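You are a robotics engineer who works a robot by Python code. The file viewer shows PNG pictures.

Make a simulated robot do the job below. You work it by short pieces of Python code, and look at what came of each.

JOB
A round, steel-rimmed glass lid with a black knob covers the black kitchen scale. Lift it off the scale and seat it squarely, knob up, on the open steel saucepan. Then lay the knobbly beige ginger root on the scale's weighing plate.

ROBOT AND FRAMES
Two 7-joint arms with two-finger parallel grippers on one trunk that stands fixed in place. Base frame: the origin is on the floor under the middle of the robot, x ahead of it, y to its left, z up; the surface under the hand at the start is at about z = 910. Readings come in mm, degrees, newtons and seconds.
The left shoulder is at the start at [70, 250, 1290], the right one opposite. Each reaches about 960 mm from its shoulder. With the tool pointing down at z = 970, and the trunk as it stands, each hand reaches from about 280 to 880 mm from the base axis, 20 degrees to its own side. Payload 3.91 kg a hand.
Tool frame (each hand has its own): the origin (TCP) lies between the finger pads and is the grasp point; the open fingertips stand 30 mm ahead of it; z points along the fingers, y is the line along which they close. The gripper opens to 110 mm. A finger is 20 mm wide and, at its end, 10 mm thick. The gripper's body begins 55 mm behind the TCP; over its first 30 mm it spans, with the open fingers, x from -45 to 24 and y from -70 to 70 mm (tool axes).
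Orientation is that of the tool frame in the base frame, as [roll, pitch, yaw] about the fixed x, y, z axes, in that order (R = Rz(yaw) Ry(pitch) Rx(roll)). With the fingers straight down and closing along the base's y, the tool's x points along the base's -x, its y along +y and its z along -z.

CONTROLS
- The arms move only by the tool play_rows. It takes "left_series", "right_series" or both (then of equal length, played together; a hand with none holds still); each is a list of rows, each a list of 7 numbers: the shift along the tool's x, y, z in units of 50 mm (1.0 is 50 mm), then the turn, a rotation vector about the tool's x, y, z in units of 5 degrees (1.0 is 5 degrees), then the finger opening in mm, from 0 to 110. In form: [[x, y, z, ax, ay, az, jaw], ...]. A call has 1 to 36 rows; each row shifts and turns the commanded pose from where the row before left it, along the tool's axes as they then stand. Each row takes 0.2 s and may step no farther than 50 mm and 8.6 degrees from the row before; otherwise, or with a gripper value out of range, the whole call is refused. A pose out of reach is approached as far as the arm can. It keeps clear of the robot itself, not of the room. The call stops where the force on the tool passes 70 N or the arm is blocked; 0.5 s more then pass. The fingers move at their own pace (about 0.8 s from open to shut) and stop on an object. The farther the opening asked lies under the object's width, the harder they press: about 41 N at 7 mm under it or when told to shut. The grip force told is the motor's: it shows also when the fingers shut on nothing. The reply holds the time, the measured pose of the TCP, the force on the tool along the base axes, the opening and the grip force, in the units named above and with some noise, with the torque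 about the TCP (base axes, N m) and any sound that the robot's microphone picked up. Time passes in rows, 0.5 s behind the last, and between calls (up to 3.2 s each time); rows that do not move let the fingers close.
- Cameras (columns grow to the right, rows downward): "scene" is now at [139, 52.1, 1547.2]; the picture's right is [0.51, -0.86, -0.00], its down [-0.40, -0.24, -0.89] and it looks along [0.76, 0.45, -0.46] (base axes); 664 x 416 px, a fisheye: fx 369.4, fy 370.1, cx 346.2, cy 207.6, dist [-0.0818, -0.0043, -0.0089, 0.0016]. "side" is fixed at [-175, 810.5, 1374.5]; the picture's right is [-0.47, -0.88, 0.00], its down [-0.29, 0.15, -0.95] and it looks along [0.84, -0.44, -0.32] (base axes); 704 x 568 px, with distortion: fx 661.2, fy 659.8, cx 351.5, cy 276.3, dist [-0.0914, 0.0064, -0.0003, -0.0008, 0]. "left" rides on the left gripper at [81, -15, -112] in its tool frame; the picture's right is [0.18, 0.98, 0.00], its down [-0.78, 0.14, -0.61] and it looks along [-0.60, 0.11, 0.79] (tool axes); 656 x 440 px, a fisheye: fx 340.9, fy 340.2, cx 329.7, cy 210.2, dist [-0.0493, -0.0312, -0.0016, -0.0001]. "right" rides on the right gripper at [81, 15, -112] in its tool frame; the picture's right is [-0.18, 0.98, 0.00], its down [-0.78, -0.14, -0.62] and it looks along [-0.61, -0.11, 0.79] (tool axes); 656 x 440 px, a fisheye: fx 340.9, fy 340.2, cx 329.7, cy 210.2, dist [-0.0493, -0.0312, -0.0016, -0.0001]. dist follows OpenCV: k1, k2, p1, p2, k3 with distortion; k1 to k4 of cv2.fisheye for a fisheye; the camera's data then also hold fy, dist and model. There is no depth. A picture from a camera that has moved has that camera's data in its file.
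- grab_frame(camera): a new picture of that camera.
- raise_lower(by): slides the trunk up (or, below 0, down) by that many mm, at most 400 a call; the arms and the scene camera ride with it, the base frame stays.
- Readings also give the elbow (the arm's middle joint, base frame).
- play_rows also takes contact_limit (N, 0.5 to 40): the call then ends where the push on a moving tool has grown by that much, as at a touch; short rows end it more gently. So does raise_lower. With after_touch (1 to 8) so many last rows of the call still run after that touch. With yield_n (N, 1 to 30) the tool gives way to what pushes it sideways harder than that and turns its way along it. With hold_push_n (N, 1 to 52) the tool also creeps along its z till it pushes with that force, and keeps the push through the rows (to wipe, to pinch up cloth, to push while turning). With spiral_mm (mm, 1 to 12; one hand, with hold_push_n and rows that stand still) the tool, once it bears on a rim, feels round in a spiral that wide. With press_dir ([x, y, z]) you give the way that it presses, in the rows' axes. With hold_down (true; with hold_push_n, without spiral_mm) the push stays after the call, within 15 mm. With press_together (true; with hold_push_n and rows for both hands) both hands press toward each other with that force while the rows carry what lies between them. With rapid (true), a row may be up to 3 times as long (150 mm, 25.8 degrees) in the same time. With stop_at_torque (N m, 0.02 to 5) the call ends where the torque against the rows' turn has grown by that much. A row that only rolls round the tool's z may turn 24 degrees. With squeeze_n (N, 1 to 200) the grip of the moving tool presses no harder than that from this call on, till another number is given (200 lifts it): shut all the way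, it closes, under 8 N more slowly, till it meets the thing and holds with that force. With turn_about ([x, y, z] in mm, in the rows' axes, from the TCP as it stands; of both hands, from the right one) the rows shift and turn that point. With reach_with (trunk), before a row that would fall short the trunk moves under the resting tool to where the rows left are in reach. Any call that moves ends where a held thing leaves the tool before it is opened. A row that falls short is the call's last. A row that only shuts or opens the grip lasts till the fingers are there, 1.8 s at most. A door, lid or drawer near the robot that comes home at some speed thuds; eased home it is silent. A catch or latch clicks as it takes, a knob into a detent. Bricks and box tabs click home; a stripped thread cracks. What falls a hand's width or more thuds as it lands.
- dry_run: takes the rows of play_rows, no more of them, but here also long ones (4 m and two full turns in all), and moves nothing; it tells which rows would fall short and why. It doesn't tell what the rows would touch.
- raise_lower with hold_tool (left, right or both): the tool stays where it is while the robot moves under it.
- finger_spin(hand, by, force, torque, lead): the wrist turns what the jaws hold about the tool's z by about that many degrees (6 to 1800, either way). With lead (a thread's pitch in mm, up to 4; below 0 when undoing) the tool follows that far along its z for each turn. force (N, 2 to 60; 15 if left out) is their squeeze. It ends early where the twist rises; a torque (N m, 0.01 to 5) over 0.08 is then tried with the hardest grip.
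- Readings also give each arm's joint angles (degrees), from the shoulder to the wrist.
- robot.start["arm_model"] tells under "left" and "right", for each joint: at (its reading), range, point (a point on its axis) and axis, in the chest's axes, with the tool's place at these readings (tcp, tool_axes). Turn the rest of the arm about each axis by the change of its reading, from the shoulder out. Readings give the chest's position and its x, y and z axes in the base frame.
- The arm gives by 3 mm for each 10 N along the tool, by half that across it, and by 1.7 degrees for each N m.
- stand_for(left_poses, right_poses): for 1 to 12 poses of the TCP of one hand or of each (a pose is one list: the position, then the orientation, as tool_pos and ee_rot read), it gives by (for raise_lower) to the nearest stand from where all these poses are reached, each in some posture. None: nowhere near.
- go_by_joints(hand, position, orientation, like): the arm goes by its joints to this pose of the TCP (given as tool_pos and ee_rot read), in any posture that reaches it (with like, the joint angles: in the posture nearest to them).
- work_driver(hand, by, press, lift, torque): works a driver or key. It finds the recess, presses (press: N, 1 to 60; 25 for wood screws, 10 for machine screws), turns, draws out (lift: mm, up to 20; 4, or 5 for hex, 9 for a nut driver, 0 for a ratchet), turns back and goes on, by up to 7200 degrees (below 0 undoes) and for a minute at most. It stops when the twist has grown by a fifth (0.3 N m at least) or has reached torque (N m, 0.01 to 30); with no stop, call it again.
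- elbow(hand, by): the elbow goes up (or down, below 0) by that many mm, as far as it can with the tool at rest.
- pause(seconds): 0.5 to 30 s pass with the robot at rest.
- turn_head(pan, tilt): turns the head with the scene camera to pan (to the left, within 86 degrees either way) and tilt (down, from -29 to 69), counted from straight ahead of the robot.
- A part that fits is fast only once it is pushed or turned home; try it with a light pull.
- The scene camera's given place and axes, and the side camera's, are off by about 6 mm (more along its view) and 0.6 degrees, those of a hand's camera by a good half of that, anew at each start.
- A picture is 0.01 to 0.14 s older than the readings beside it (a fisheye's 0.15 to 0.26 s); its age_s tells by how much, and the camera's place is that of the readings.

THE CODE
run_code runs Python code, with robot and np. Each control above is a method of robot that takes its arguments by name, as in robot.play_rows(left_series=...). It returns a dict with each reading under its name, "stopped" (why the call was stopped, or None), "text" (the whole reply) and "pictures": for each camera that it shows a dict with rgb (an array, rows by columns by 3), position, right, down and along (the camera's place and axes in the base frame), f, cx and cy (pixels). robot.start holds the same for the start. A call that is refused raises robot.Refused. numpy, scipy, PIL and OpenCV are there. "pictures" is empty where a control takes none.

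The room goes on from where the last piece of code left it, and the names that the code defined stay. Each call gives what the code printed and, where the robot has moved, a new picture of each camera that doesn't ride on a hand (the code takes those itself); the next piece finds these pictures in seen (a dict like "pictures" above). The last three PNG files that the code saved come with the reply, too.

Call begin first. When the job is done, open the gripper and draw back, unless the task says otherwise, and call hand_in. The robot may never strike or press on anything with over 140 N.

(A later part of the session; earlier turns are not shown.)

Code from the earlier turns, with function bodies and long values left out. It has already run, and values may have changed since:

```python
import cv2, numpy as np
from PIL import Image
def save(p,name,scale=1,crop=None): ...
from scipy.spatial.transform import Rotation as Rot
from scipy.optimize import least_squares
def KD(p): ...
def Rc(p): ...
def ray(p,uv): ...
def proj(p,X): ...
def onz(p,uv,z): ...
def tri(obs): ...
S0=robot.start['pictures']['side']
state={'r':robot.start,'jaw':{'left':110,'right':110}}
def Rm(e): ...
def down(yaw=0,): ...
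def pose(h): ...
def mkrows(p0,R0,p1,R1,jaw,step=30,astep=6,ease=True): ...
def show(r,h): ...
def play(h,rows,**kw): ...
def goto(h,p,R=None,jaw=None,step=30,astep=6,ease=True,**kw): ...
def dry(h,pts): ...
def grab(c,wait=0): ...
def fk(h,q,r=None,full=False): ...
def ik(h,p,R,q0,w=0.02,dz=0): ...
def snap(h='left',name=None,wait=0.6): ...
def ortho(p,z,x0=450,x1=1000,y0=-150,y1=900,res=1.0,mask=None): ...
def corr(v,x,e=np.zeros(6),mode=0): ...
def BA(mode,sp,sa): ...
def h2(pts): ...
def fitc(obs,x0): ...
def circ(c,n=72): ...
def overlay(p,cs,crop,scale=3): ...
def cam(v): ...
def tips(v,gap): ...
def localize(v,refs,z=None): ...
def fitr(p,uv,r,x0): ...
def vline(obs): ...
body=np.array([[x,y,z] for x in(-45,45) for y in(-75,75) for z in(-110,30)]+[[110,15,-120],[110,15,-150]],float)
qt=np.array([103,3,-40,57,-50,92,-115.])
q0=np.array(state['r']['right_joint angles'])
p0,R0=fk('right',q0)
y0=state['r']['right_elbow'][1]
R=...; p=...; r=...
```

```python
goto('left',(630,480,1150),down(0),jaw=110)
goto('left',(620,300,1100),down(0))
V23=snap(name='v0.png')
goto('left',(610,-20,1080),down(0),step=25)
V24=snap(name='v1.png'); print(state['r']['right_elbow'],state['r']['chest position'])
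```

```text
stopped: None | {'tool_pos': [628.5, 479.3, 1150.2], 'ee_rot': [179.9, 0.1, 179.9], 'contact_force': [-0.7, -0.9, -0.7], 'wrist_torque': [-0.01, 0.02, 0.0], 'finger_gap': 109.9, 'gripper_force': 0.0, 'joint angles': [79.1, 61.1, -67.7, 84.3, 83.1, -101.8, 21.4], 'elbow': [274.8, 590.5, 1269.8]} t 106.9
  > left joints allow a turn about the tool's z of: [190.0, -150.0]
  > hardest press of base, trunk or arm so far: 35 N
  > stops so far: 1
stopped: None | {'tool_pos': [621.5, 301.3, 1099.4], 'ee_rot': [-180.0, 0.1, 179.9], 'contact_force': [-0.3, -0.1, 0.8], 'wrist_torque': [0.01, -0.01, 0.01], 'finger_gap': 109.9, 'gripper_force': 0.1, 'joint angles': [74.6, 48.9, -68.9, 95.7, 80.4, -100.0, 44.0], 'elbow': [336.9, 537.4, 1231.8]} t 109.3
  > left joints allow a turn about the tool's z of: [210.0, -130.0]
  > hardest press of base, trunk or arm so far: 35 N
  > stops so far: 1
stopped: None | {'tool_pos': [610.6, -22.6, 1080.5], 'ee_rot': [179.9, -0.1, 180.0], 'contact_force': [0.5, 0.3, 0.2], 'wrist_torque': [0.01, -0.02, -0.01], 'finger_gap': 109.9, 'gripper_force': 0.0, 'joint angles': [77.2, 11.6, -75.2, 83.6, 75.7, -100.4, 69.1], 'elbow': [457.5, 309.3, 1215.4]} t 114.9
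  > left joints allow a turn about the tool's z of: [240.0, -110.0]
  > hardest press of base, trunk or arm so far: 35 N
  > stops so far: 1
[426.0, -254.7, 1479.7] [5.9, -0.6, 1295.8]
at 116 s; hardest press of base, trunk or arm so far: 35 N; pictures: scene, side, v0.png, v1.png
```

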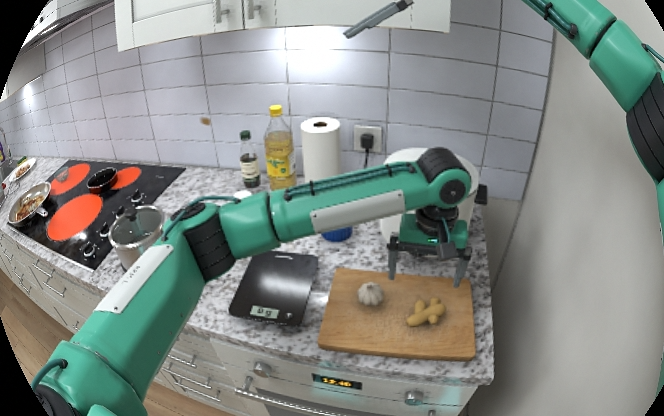

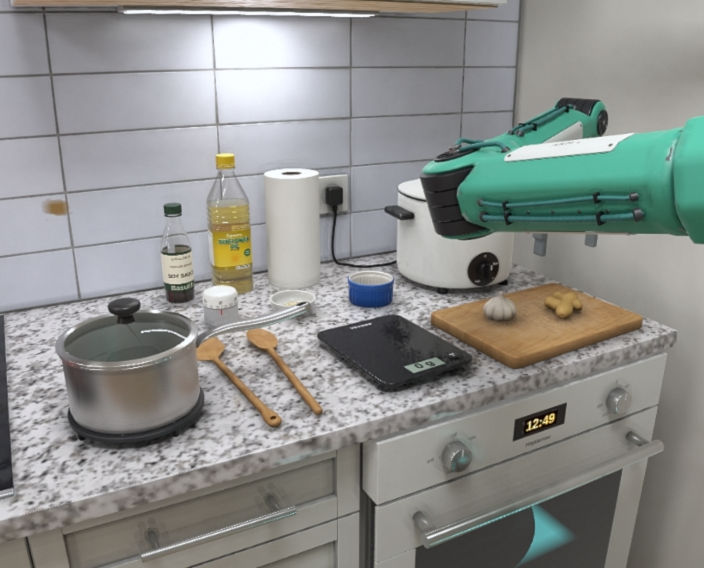

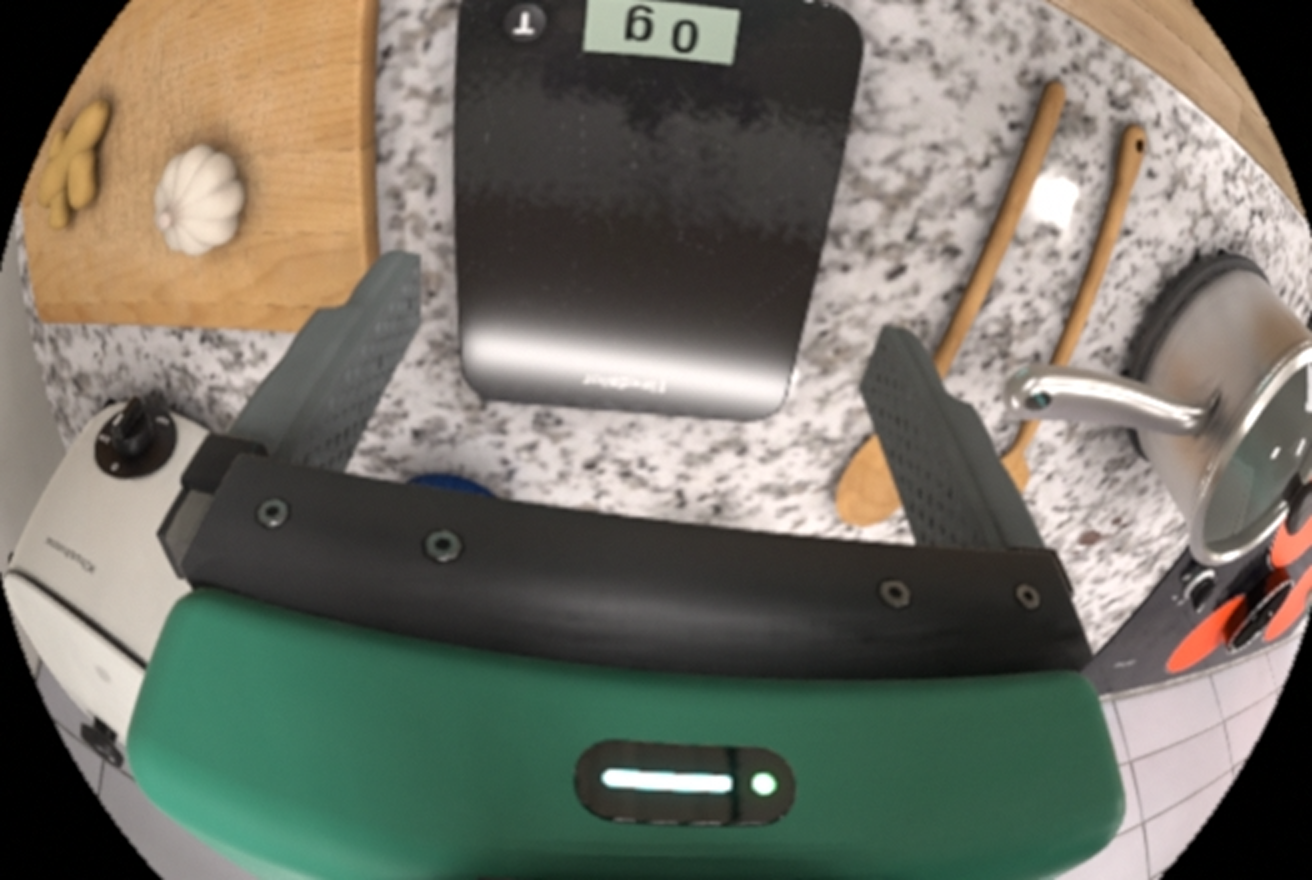

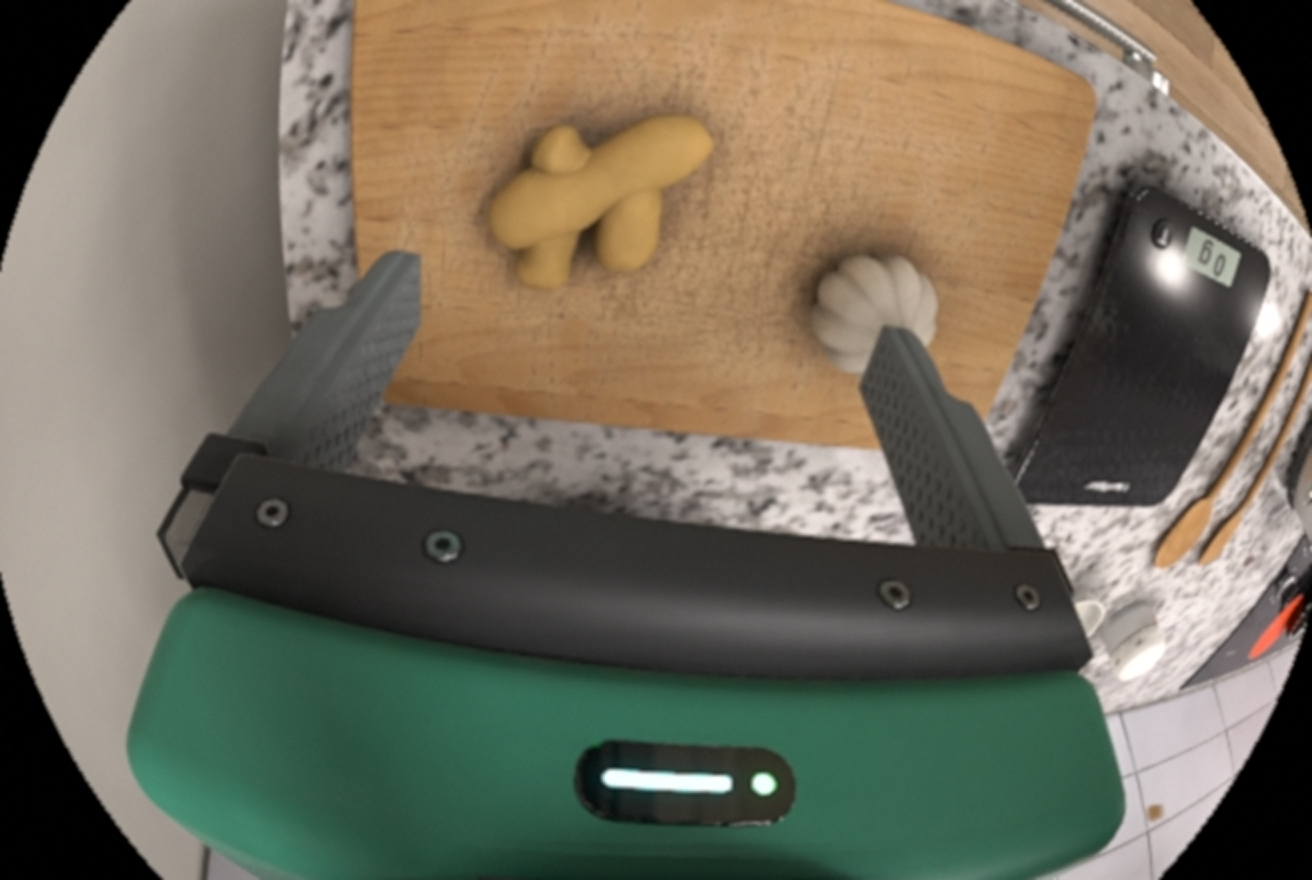

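```python
goto('left',(605,-30,1050),down(-55))
V25=snap(name='v1.png')
def omap(p,z,cx,cy,h=80,res=0.2):
    im=ortho(p,z,cx-h,cx+h,cy-h,cy+h,res).copy()
    for g in range(int(np.ceil((cx-h)/20))*20,int(cx+h),20):
        r_=int((cx+h-g)/res);cv2.line(im,(0,r_),(im.shape[1],r_),(0,0,255),1);cv2.putText(im,str(g),(2,r_-2),0,0.5,(0,0,255),1)
    for g in range(int(np.ceil((cy-h)/20))*20,int(cy+h),20):
        c_=int((cy+h-g)/res);cv2.line(im,(c_,0),(c_,im.shape[0]),(0,0,255),1);cv2.putText(im,str(g),(c_+2,14),0,0.5,(0,0,255),1)
    return im
Image.fromarray(np.hstack([omap(cam(v),946,615,-40) for v in (V24,V25)])).save('a.png')
Image.fromarray(np.hstack([omap(cam(V23),932,645,300,140,0.35),overlay(S0,[],(530,270,600,340),800/70)[:800]])).save('b.png')
```

```text
stopped: None | {'tool_pos': [604.6, -27.4, 1050.2], 'ee_rot': [-179.7, -0.1, 125.3], 'contact_force': [0.0, -0.1, 0.1], 'wrist_torque': [-0.01, 0.03, 0.04], 'finger_gap': 109.9, 'gripper_force': 0.0, 'joint angles': [77.5, 11.9, -80.1, 83.9, 77.0, -95.7, 15.6], 'elbow': [458.2, 312.6, 1210.0]} t 118.6
  > left joints allow a turn about the tool's z of: [180.0, -160.0]
  > hardest press of base, trunk or arm so far: 35 N
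  > stops so far: 1
at 119 s; hardest press of base, trunk or arm so far: 35 N; pictures: scene, side, v1.png, a.png, b.png
```

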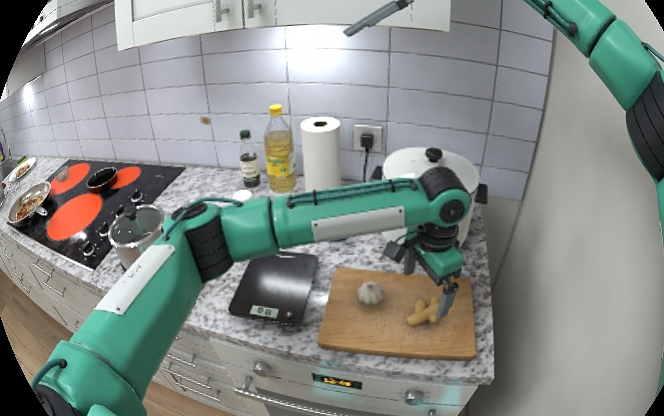

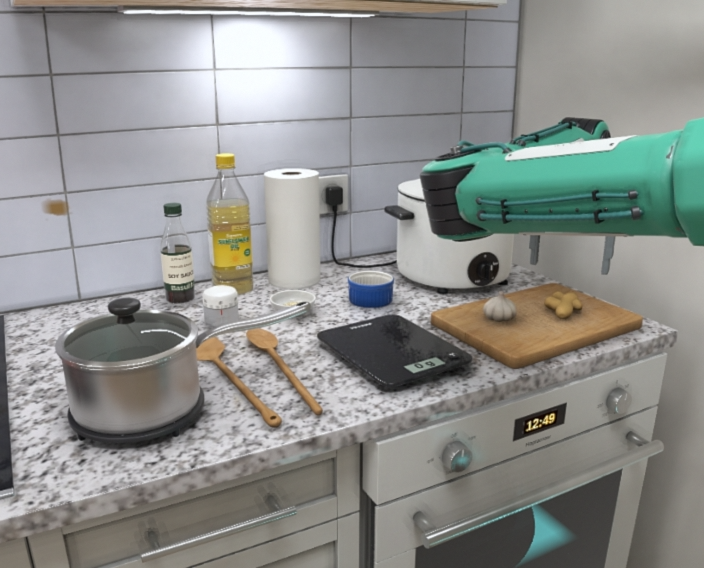

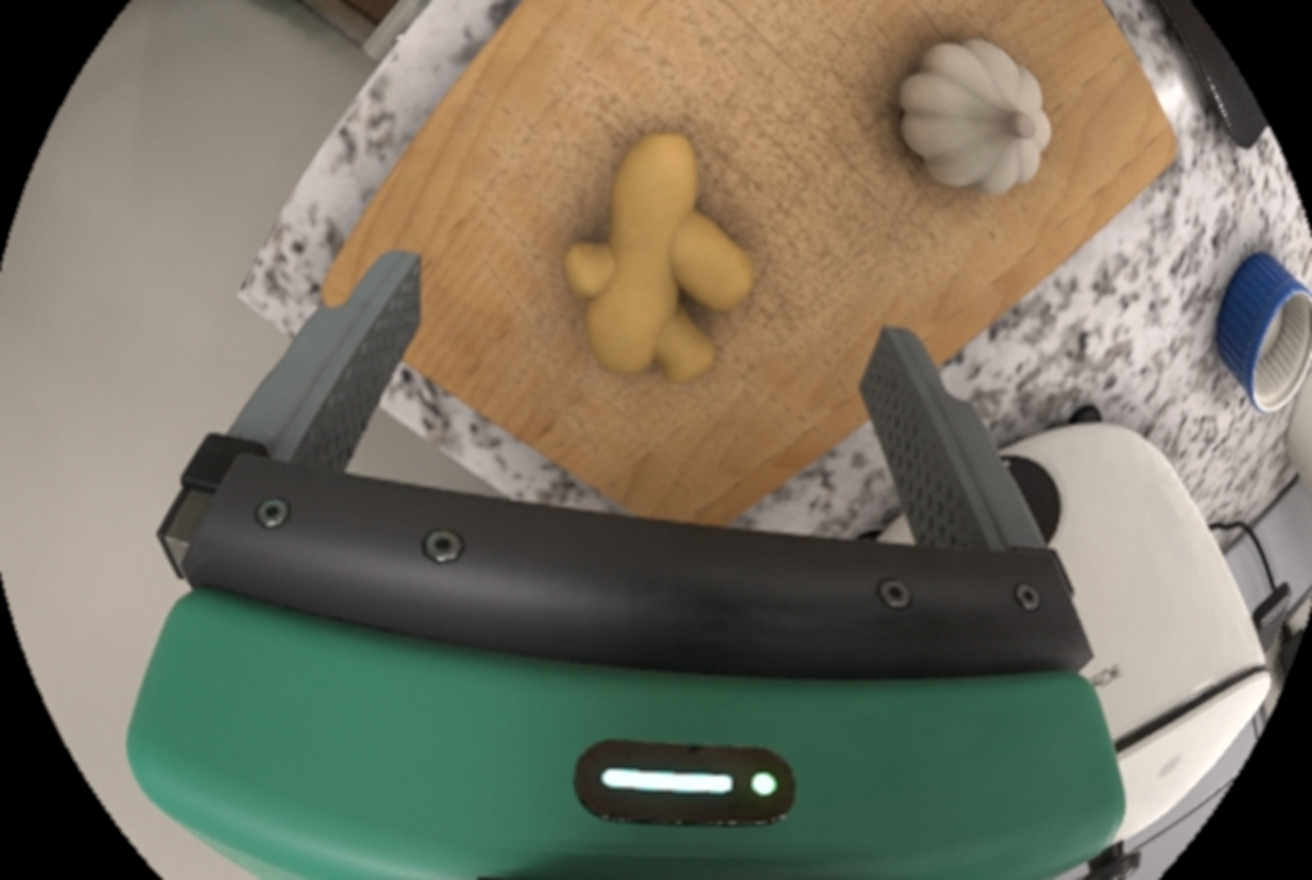

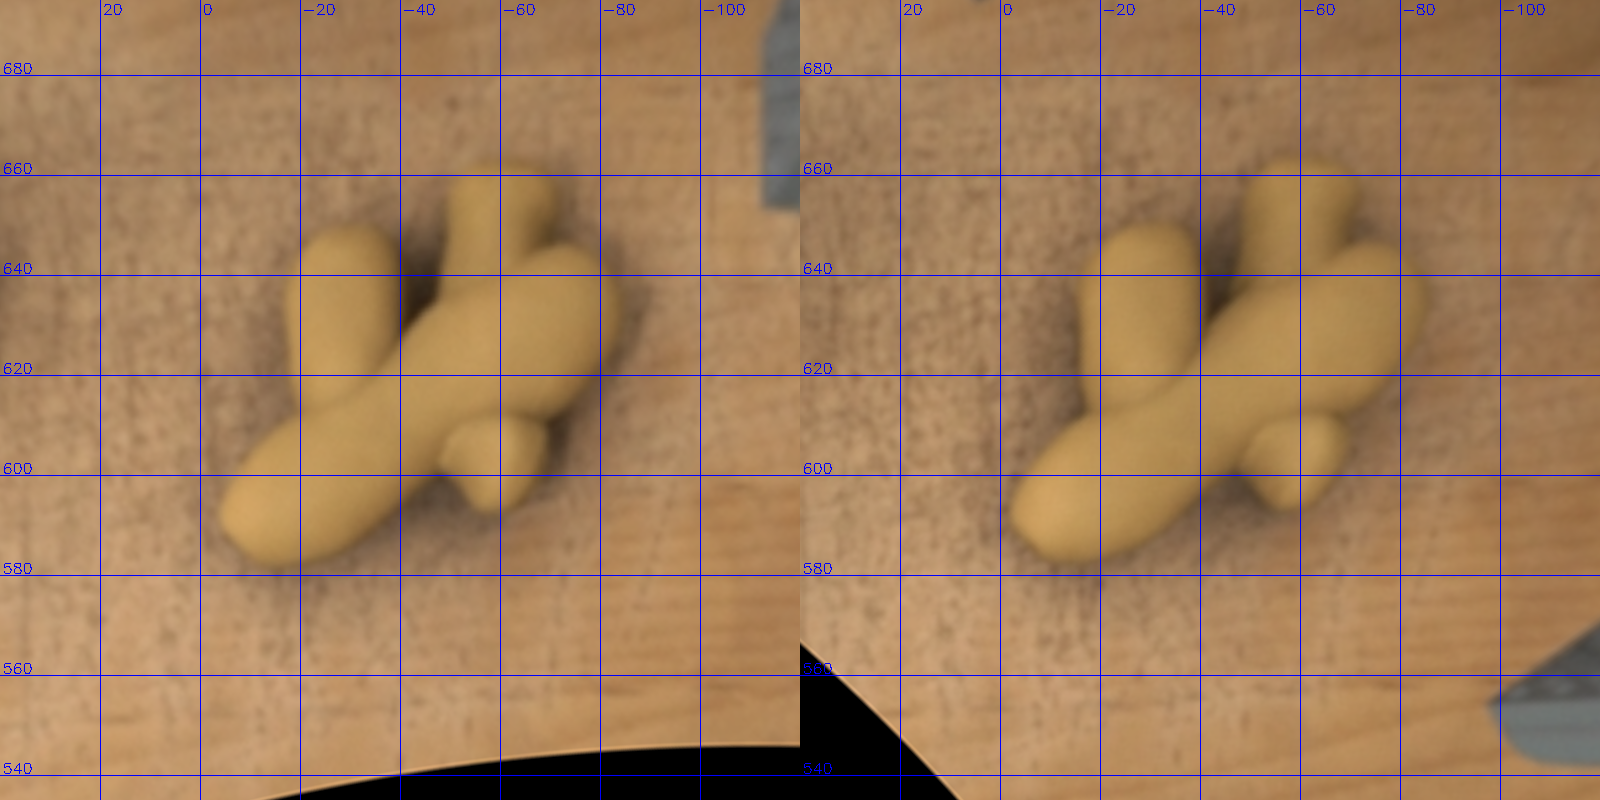

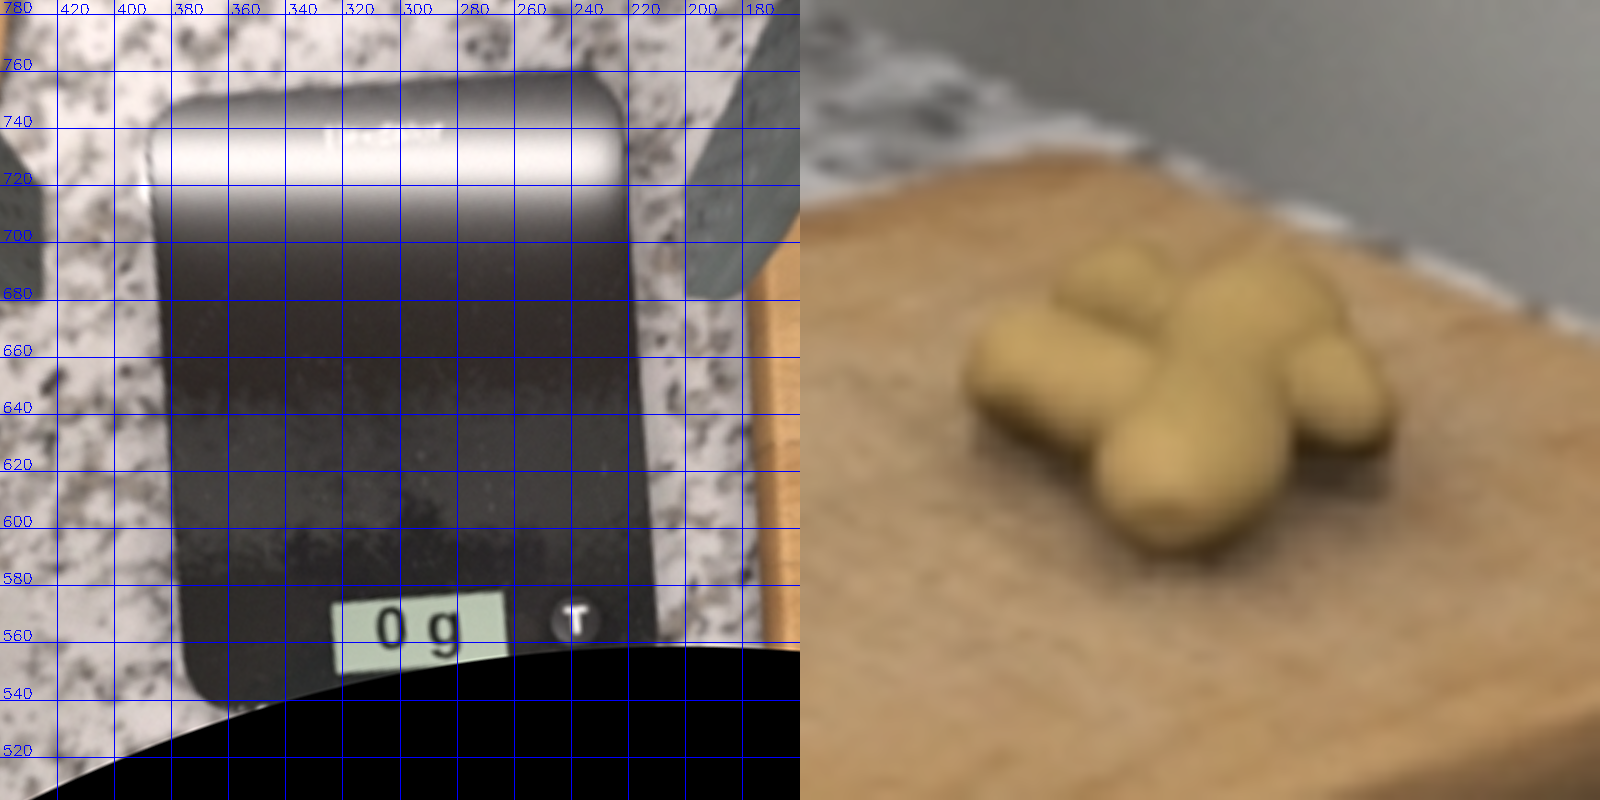

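```python
goto('left',(621,-42.5,1010),down(-54),jaw=90,step=12)
V26=snap()
goto('left',(621,-42.5,967),down(-54),jaw=90,step=6,contact_limit=3)
V27=snap(name='v1.png');show(state['r'],'left')
Image.fromarray(np.hstack([omap(cam(v),946,615,-40) for v in (V26,V27)])).save('a.png')
s=grab('side');save(s,'b.png',10,(500,260,640,350))
```

```text
stopped: None | {'tool_pos': [621.6, -43.6, 1009.7], 'ee_rot': [-180.0, 0.1, 125.4], 'contact_force': [0.8, 0.3, -0.1], 'wrist_torque': [-0.02, 0.02, -0.05], 'finger_gap': 90.0, 'gripper_force': 0.1, 'joint angles': [75.6, 8.6, -82.7, 77.3, 74.7, -91.6, 12.9], 'elbow': [458.7, 291.4, 1197.4]} t 120.7
  > left joints allow a turn about the tool's z of: [180.0, -170.0]
  > hardest press of base, trunk or arm so far: 35 N
  > stops so far: 1
stopped: None | {'tool_pos': [621.4, -43.2, 968.6], 'ee_rot': [179.9, 0.0, 126.3], 'contact_force': [0.0, -0.6, 0.0], 'wrist_torque': [0.0, -0.03, -0.01], 'finger_gap': 90.0, 'gripper_force': 0.1, 'joint angles': [72.4, 8.2, -84.1, 75.6, 72.0, -88.7, 12.8], 'elbow': [450.7, 287.9, 1175.1]} t 123.7
  > left joints allow a turn about the tool's z of: [180.0, -180.0]
  > hardest press of base, trunk or arm so far: 35 N
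  > stops so far: 1
stopped: None | {'tool_pos': [620.5, -42.6, 968.6], 'ee_rot': [179.9, 0.0, 126.3], 'contact_force': [0.0, 0.9, -0.2], 'mean force': [-0.15, -0.12, -0.09], 'wrist_torque': [0.01, 0.02, -0.01], 'finger_gap': 90.0, 'gripper_force': 0.1, 'joint angles': [72.4, 8.3, -84.2, 75.6, 71.9, -88.6, 12.8], 'elbow': [450.1, 289.2, 1169.6]} t 124.3
  > hardest press of base, trunk or arm so far: 35 N
  > stops so far: 1
at 124 s; hardest press of base, trunk or arm so far: 35 N; pictures: scene, side, v1.png, a.png, b.png
```

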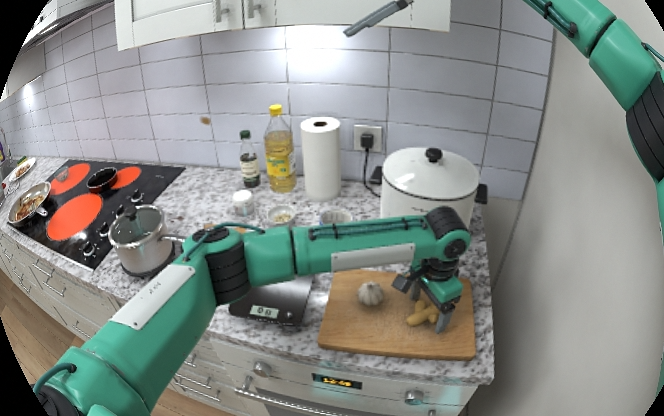

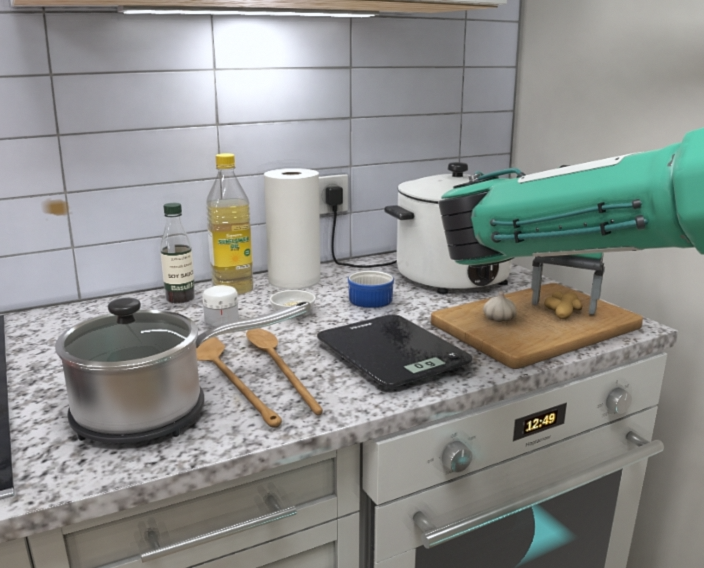

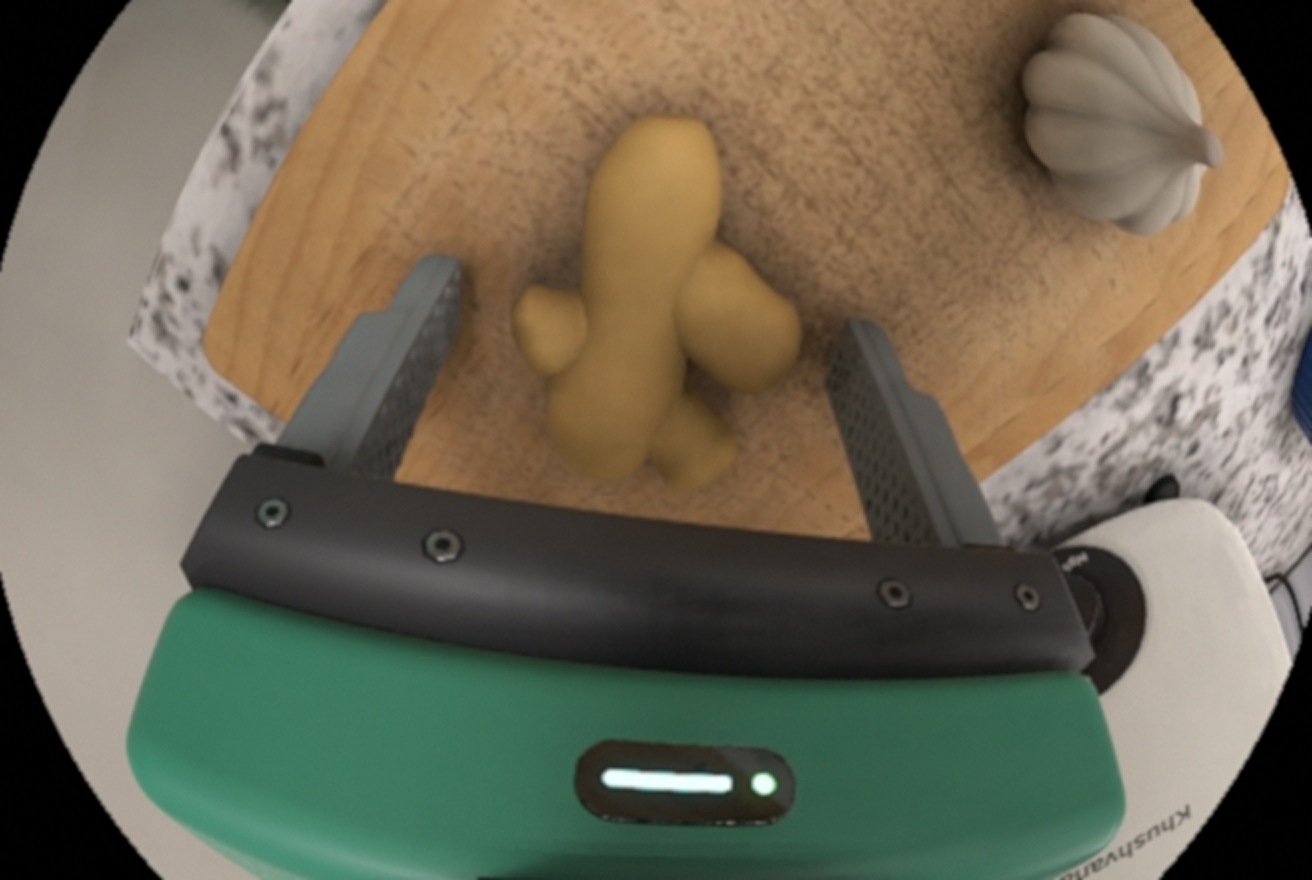

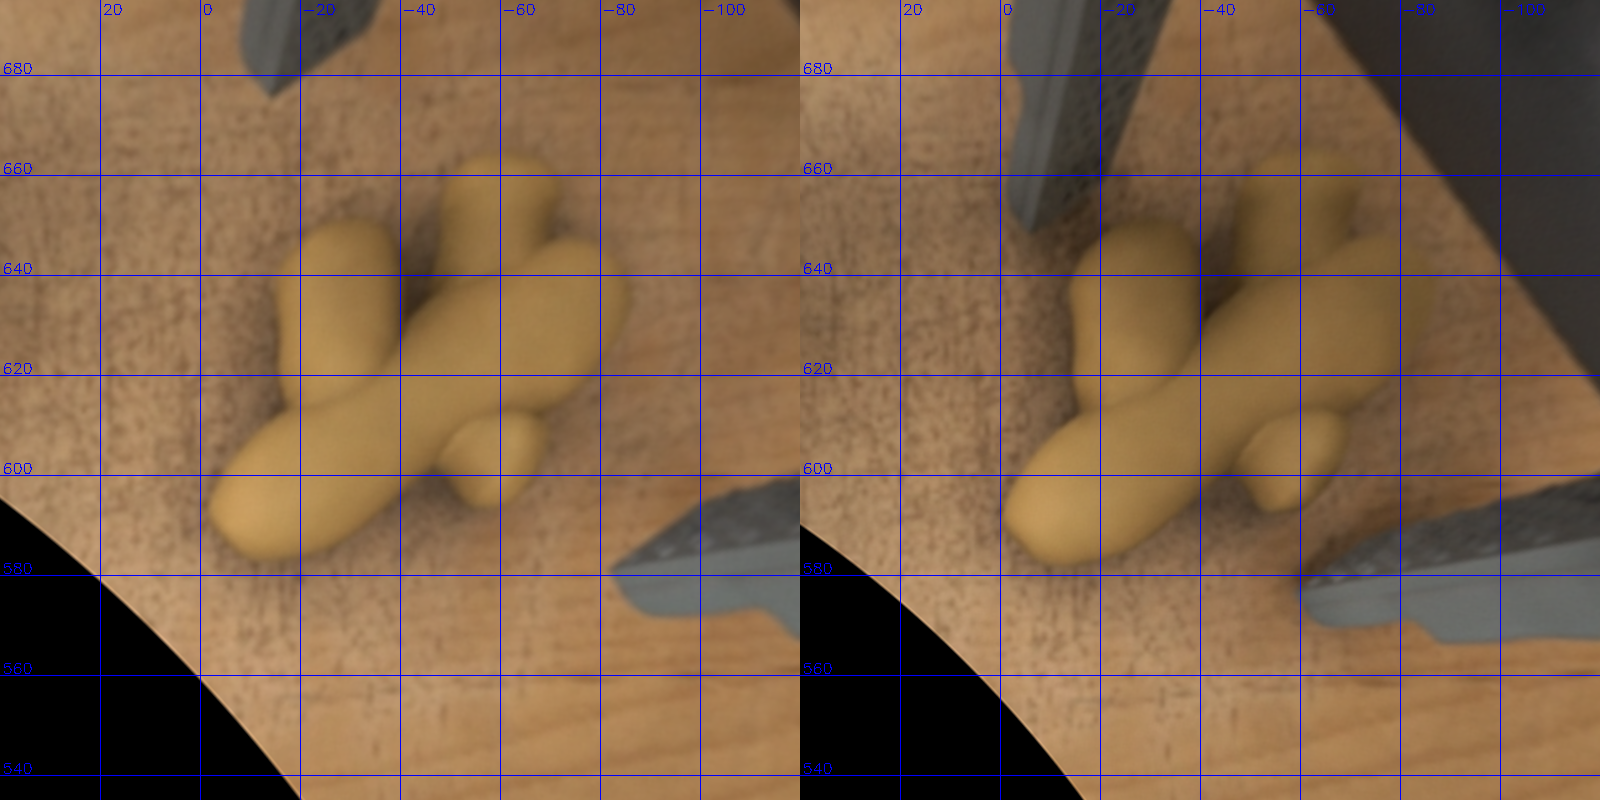

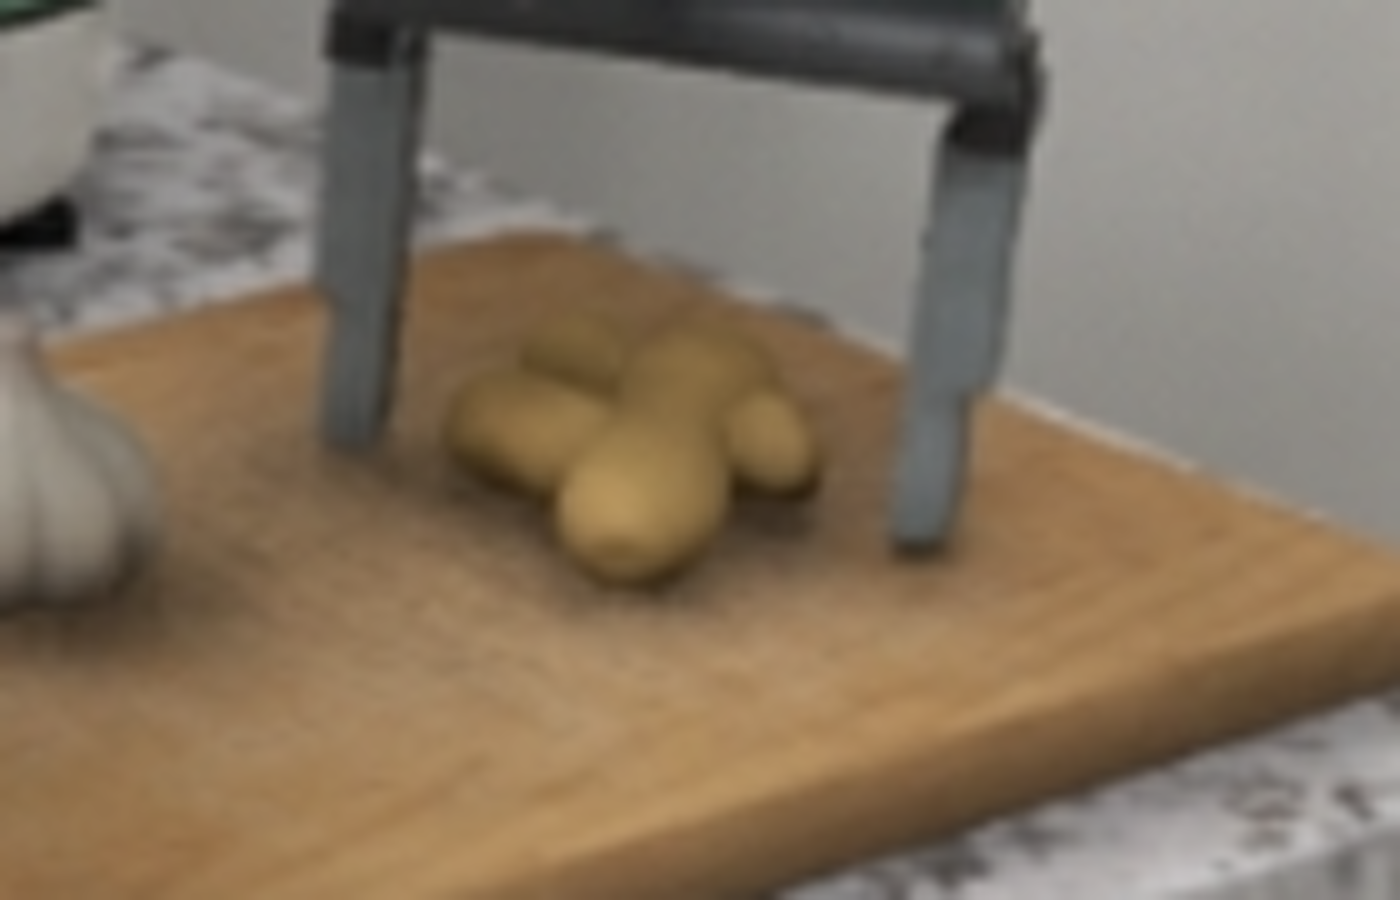

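```python
play('left',[[0,1/50,0,0,0,0,90],[0,1/50,0,0,0,0,80],[0,0,0,0,0,0,72],[0,0,0,0,0,0,72]],contact_limit=4)
play('left',[[0,0,0,0,0,0,0]]*5)
V28=snap(wait=0.8);show(state['r'],'left')
play('left',[[0,0,-z/50,0,0,0,0] for z in (1,1,2,2,2)])
V29=snap(wait=2.0);show(state['r'],'left')
Image.fromarray(np.hstack([overlay(cam(v),[],(180,20,480,280),3) for v in (V28,V29)])).save('a.png')
s=grab('side');save(s,'b.png',10,(500,260,640,350))
```

```text
stopped: None | {'tool_pos': [623.1, -42.1, 967.4], 'ee_rot': [180.0, 0.0, 126.3], 'contact_force': [-1.0, -0.1, -0.4], 'mean force': [0.06, 0.28, 0.49], 'wrist_torque': [0.02, -0.01, 0.0], 'finger_gap': 72.0, 'gripper_force': 0.1, 'joint angles': [72.4, 8.3, -84.1, 75.3, 72.0, -88.6, 12.5], 'elbow': [450.1, 289.2, 1169.6]} t 125.3
  > left joints allow a turn about the tool's z of: [180.0, -190.0]
  > hardest press of base, trunk or arm so far: 35 N
  > stops so far: 1
stopped: None | {'tool_pos': [622.8, -44.1, 967.1], 'ee_rot': [180.0, -0.1, 126.3], 'contact_force': [0.0, 0.6, -0.2], 'mean force': [-0.02, 0.5, 0.03], 'wrist_torque': [0.01, -0.06, 0.03], 'finger_gap': 64.8, 'gripper_force': 41.0, 'joint angles': [72.4, 8.2, -84.0, 75.0, 72.1, -88.7, 12.3], 'elbow': [450.5, 285.5, 1175.0]} t 126.7
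  > left joints allow a turn about the tool's z of: [180.0, -190.0]
  > hardest press of base, trunk or arm so far: 35 N
  > stops so far: 1
stopped: None | {'tool_pos': [622.8, -44.1, 967.1], 'ee_rot': [180.0, -0.1, 126.3], 'contact_force': [-0.4, -0.5, 0.5], 'mean force': [0.0, 0.15, -0.21], 'wrist_torque': [0.03, 0.04, 0.0], 'finger_gap': 64.8, 'gripper_force': 41.0, 'joint angles': [72.4, 8.2, -84.0, 75.0, 72.1, -88.7, 12.3], 'elbow': [450.5, 285.5, 1175.0]} t 127.5
  > hardest press of base, trunk or arm so far: 35 N
  > stops so far: 1
stopped: None | {'tool_pos': [623.1, -41.7, 975.8], 'ee_rot': [180.0, -0.1, 126.3], 'contact_force': [-0.2, -0.2, -0.2], 'wrist_torque': [-0.01, 0.01, 0.01], 'finger_gap': 64.8, 'gripper_force': 41.1, 'joint angles': [72.9, 8.4, -83.6, 75.7, 72.5, -89.5, 12.6], 'elbow': [450.1, 289.5, 1179.4]} t 128.9
  > left joints allow a turn about the tool's z of: [180.0, -180.0]
  > hardest press of base, trunk or arm so far: 35 N
  > stops so far: 1
stopped: None | {'tool_pos': [623.1, -41.8, 975.8], 'ee_rot': [180.0, -0.1, 126.3], 'contact_force': [0.2, -0.6, 0.1], 'mean force': [-0.03, 0.03, -0.73], 'wrist_torque': [0.0, -0.01, -0.02], 'finger_gap': 64.8, 'gripper_force': 41.4, 'joint angles': [72.9, 8.4, -83.6, 75.7, 72.5, -89.5, 12.6], 'elbow': [450.1, 289.5, 1179.4]} t 130.9
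  > hardest press of base, trunk or arm so far: 35 N
  > stops so far: 1
at 131 s; hardest press of base, trunk or arm so far: 35 N; pictures: scene, side, a.png, b.png
```

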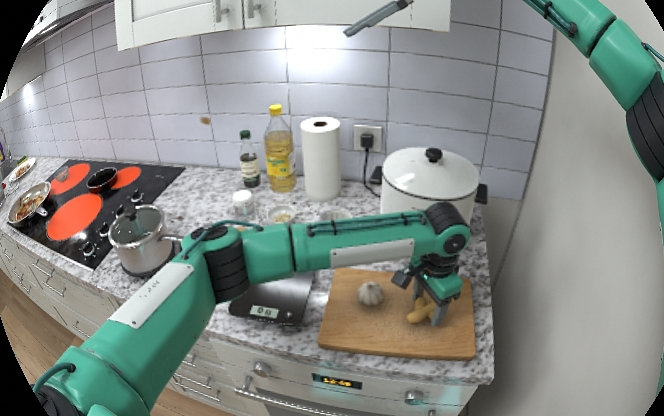

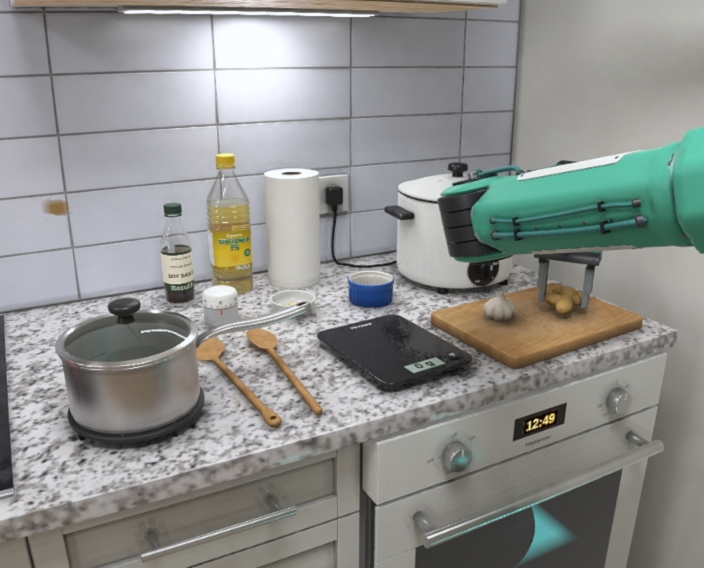

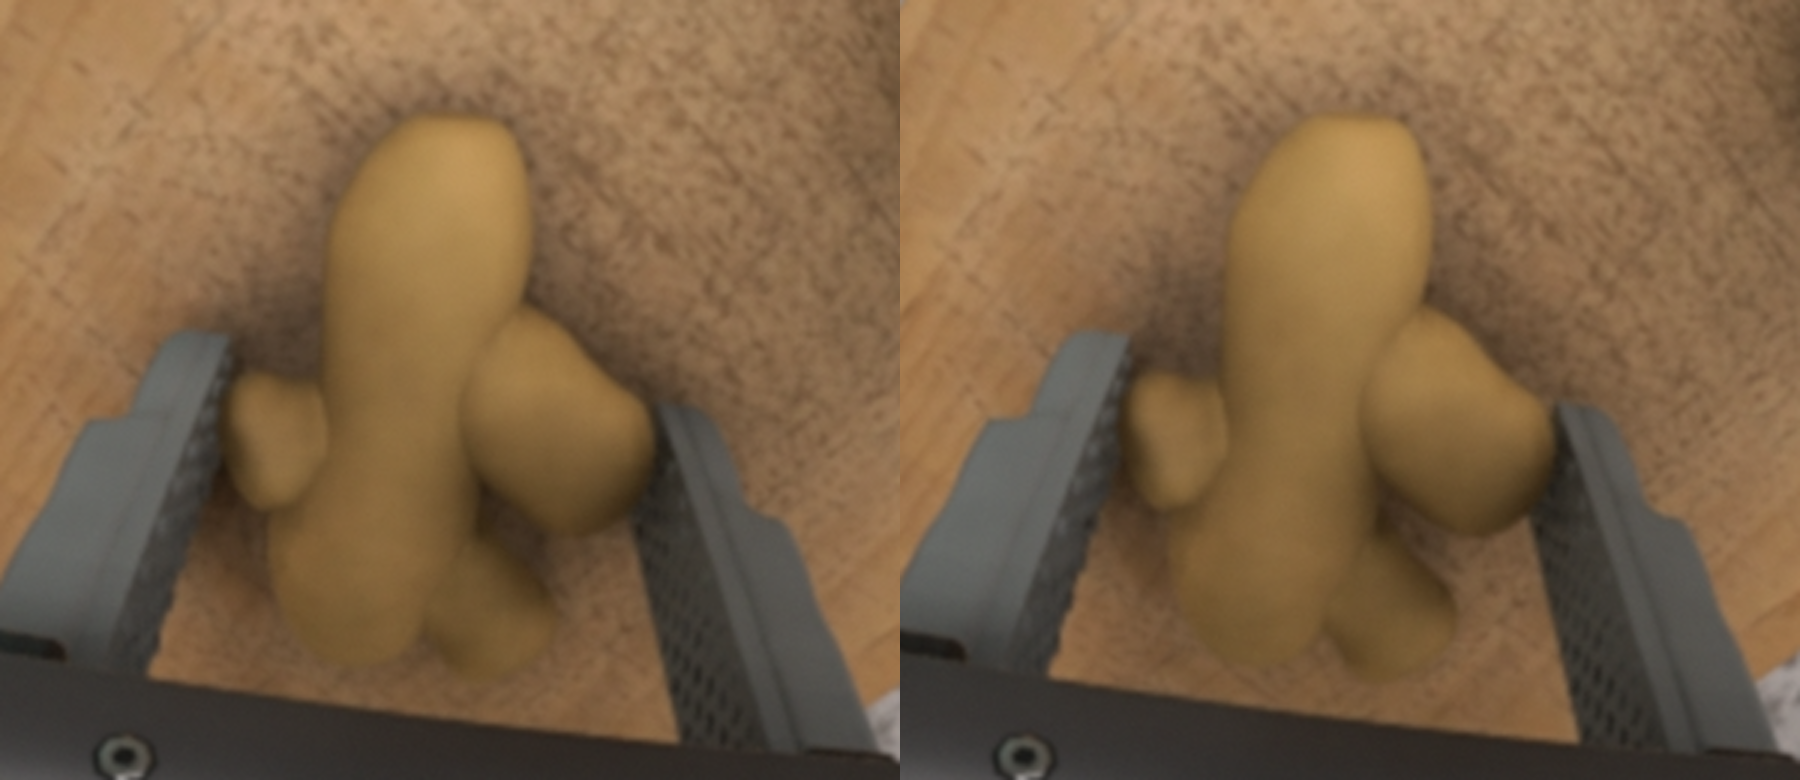

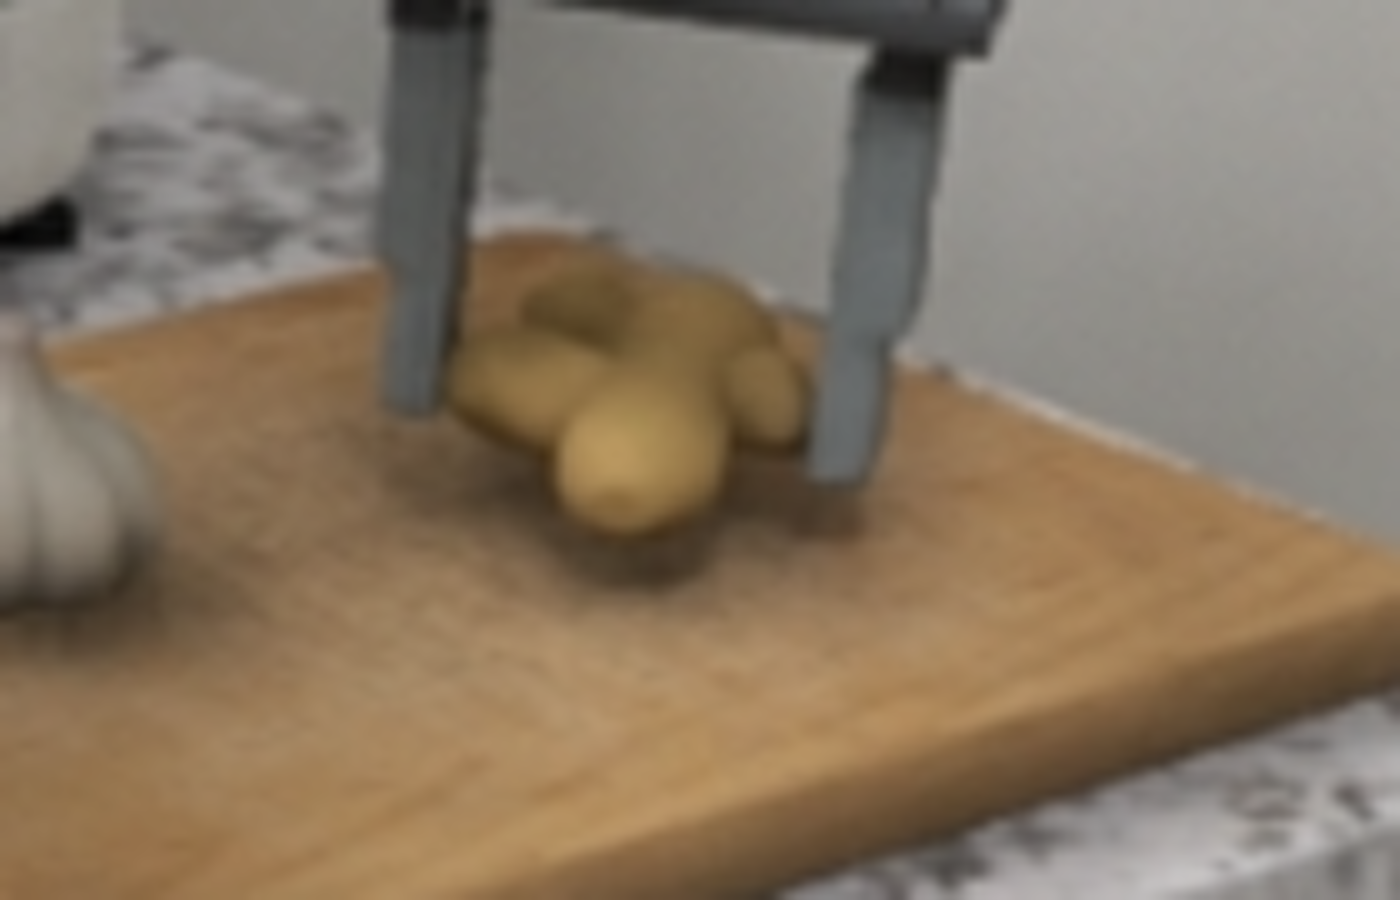

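```python
r=goto('left',(623,-42,1055),down(-54),step=12)
assert r['stopped'] is None and r['left_finger_gap']>62
r=goto('left',(662,301,1050),down(-54),step=20)
assert r['stopped'] is None and r['left_finger_gap']>62
r=goto('left',(662,301,985),down(-54),step=10)
V30=snap(name='v.png')
s=grab('side');save(s,'b.png',8,(310,285,480,400))
```

```text
stopped: None | {'tool_pos': [621.9, -41.3, 1053.1], 'ee_rot': [180.0, -0.2, 126.3], 'contact_force': [-0.3, 0.0, -1.5], 'wrist_torque': [0.01, -0.01, 0.01], 'finger_gap': 64.8, 'gripper_force': 41.2, 'joint angles': [78.3, 8.8, -80.4, 78.5, 76.9, -95.3, 14.3], 'elbow': [462.8, 293.4, 1220.2]} t 133.2
  > left joints allow a turn about the tool's z of: [180.0, -170.0]
  > hardest press of base, trunk or arm so far: 35 N
  > stops so far: 1
stopped: None | {'tool_pos': [663.3, 299.4, 1051.0], 'ee_rot': [179.9, 0.4, 125.7], 'contact_force': [-0.1, -0.1, -1.2], 'wrist_torque': [-0.01, 0.03, 0.02], 'finger_gap': 64.8, 'gripper_force': 40.9, 'joint angles': [76.6, 45.0, -76.8, 85.9, 80.1, -92.4, -14.6], 'elbow': [362.6, 520.1, 1229.5]} t 139.4
  > left joints allow a turn about the tool's z of: [150.0, -190.0]
  > hardest press of base, trunk or arm so far: 35 N
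  > stops so far: 1
stopped: None | {'tool_pos': [662.7, 301.7, 985.8], 'ee_rot': [179.9, 0.4, 125.7], 'contact_force': [0.6, -0.4, -0.9], 'wrist_torque': [0.01, -0.02, -0.02], 'finger_gap': 64.8, 'gripper_force': 40.6, 'joint angles': [71.7, 44.4, -79.0, 83.9, 77.1, -86.2, -15.6], 'elbow': [356.1, 514.8, 1206.0]} t 141.7
  > left joints allow a turn about the tool's z of: [150.0, -190.0]
  > hardest press of base, trunk or arm so far: 35 N
  > stops so far: 1
at 142 s; hardest press of base, trunk or arm so far: 35 N; pictures: scene, side, v.png, b.png
```

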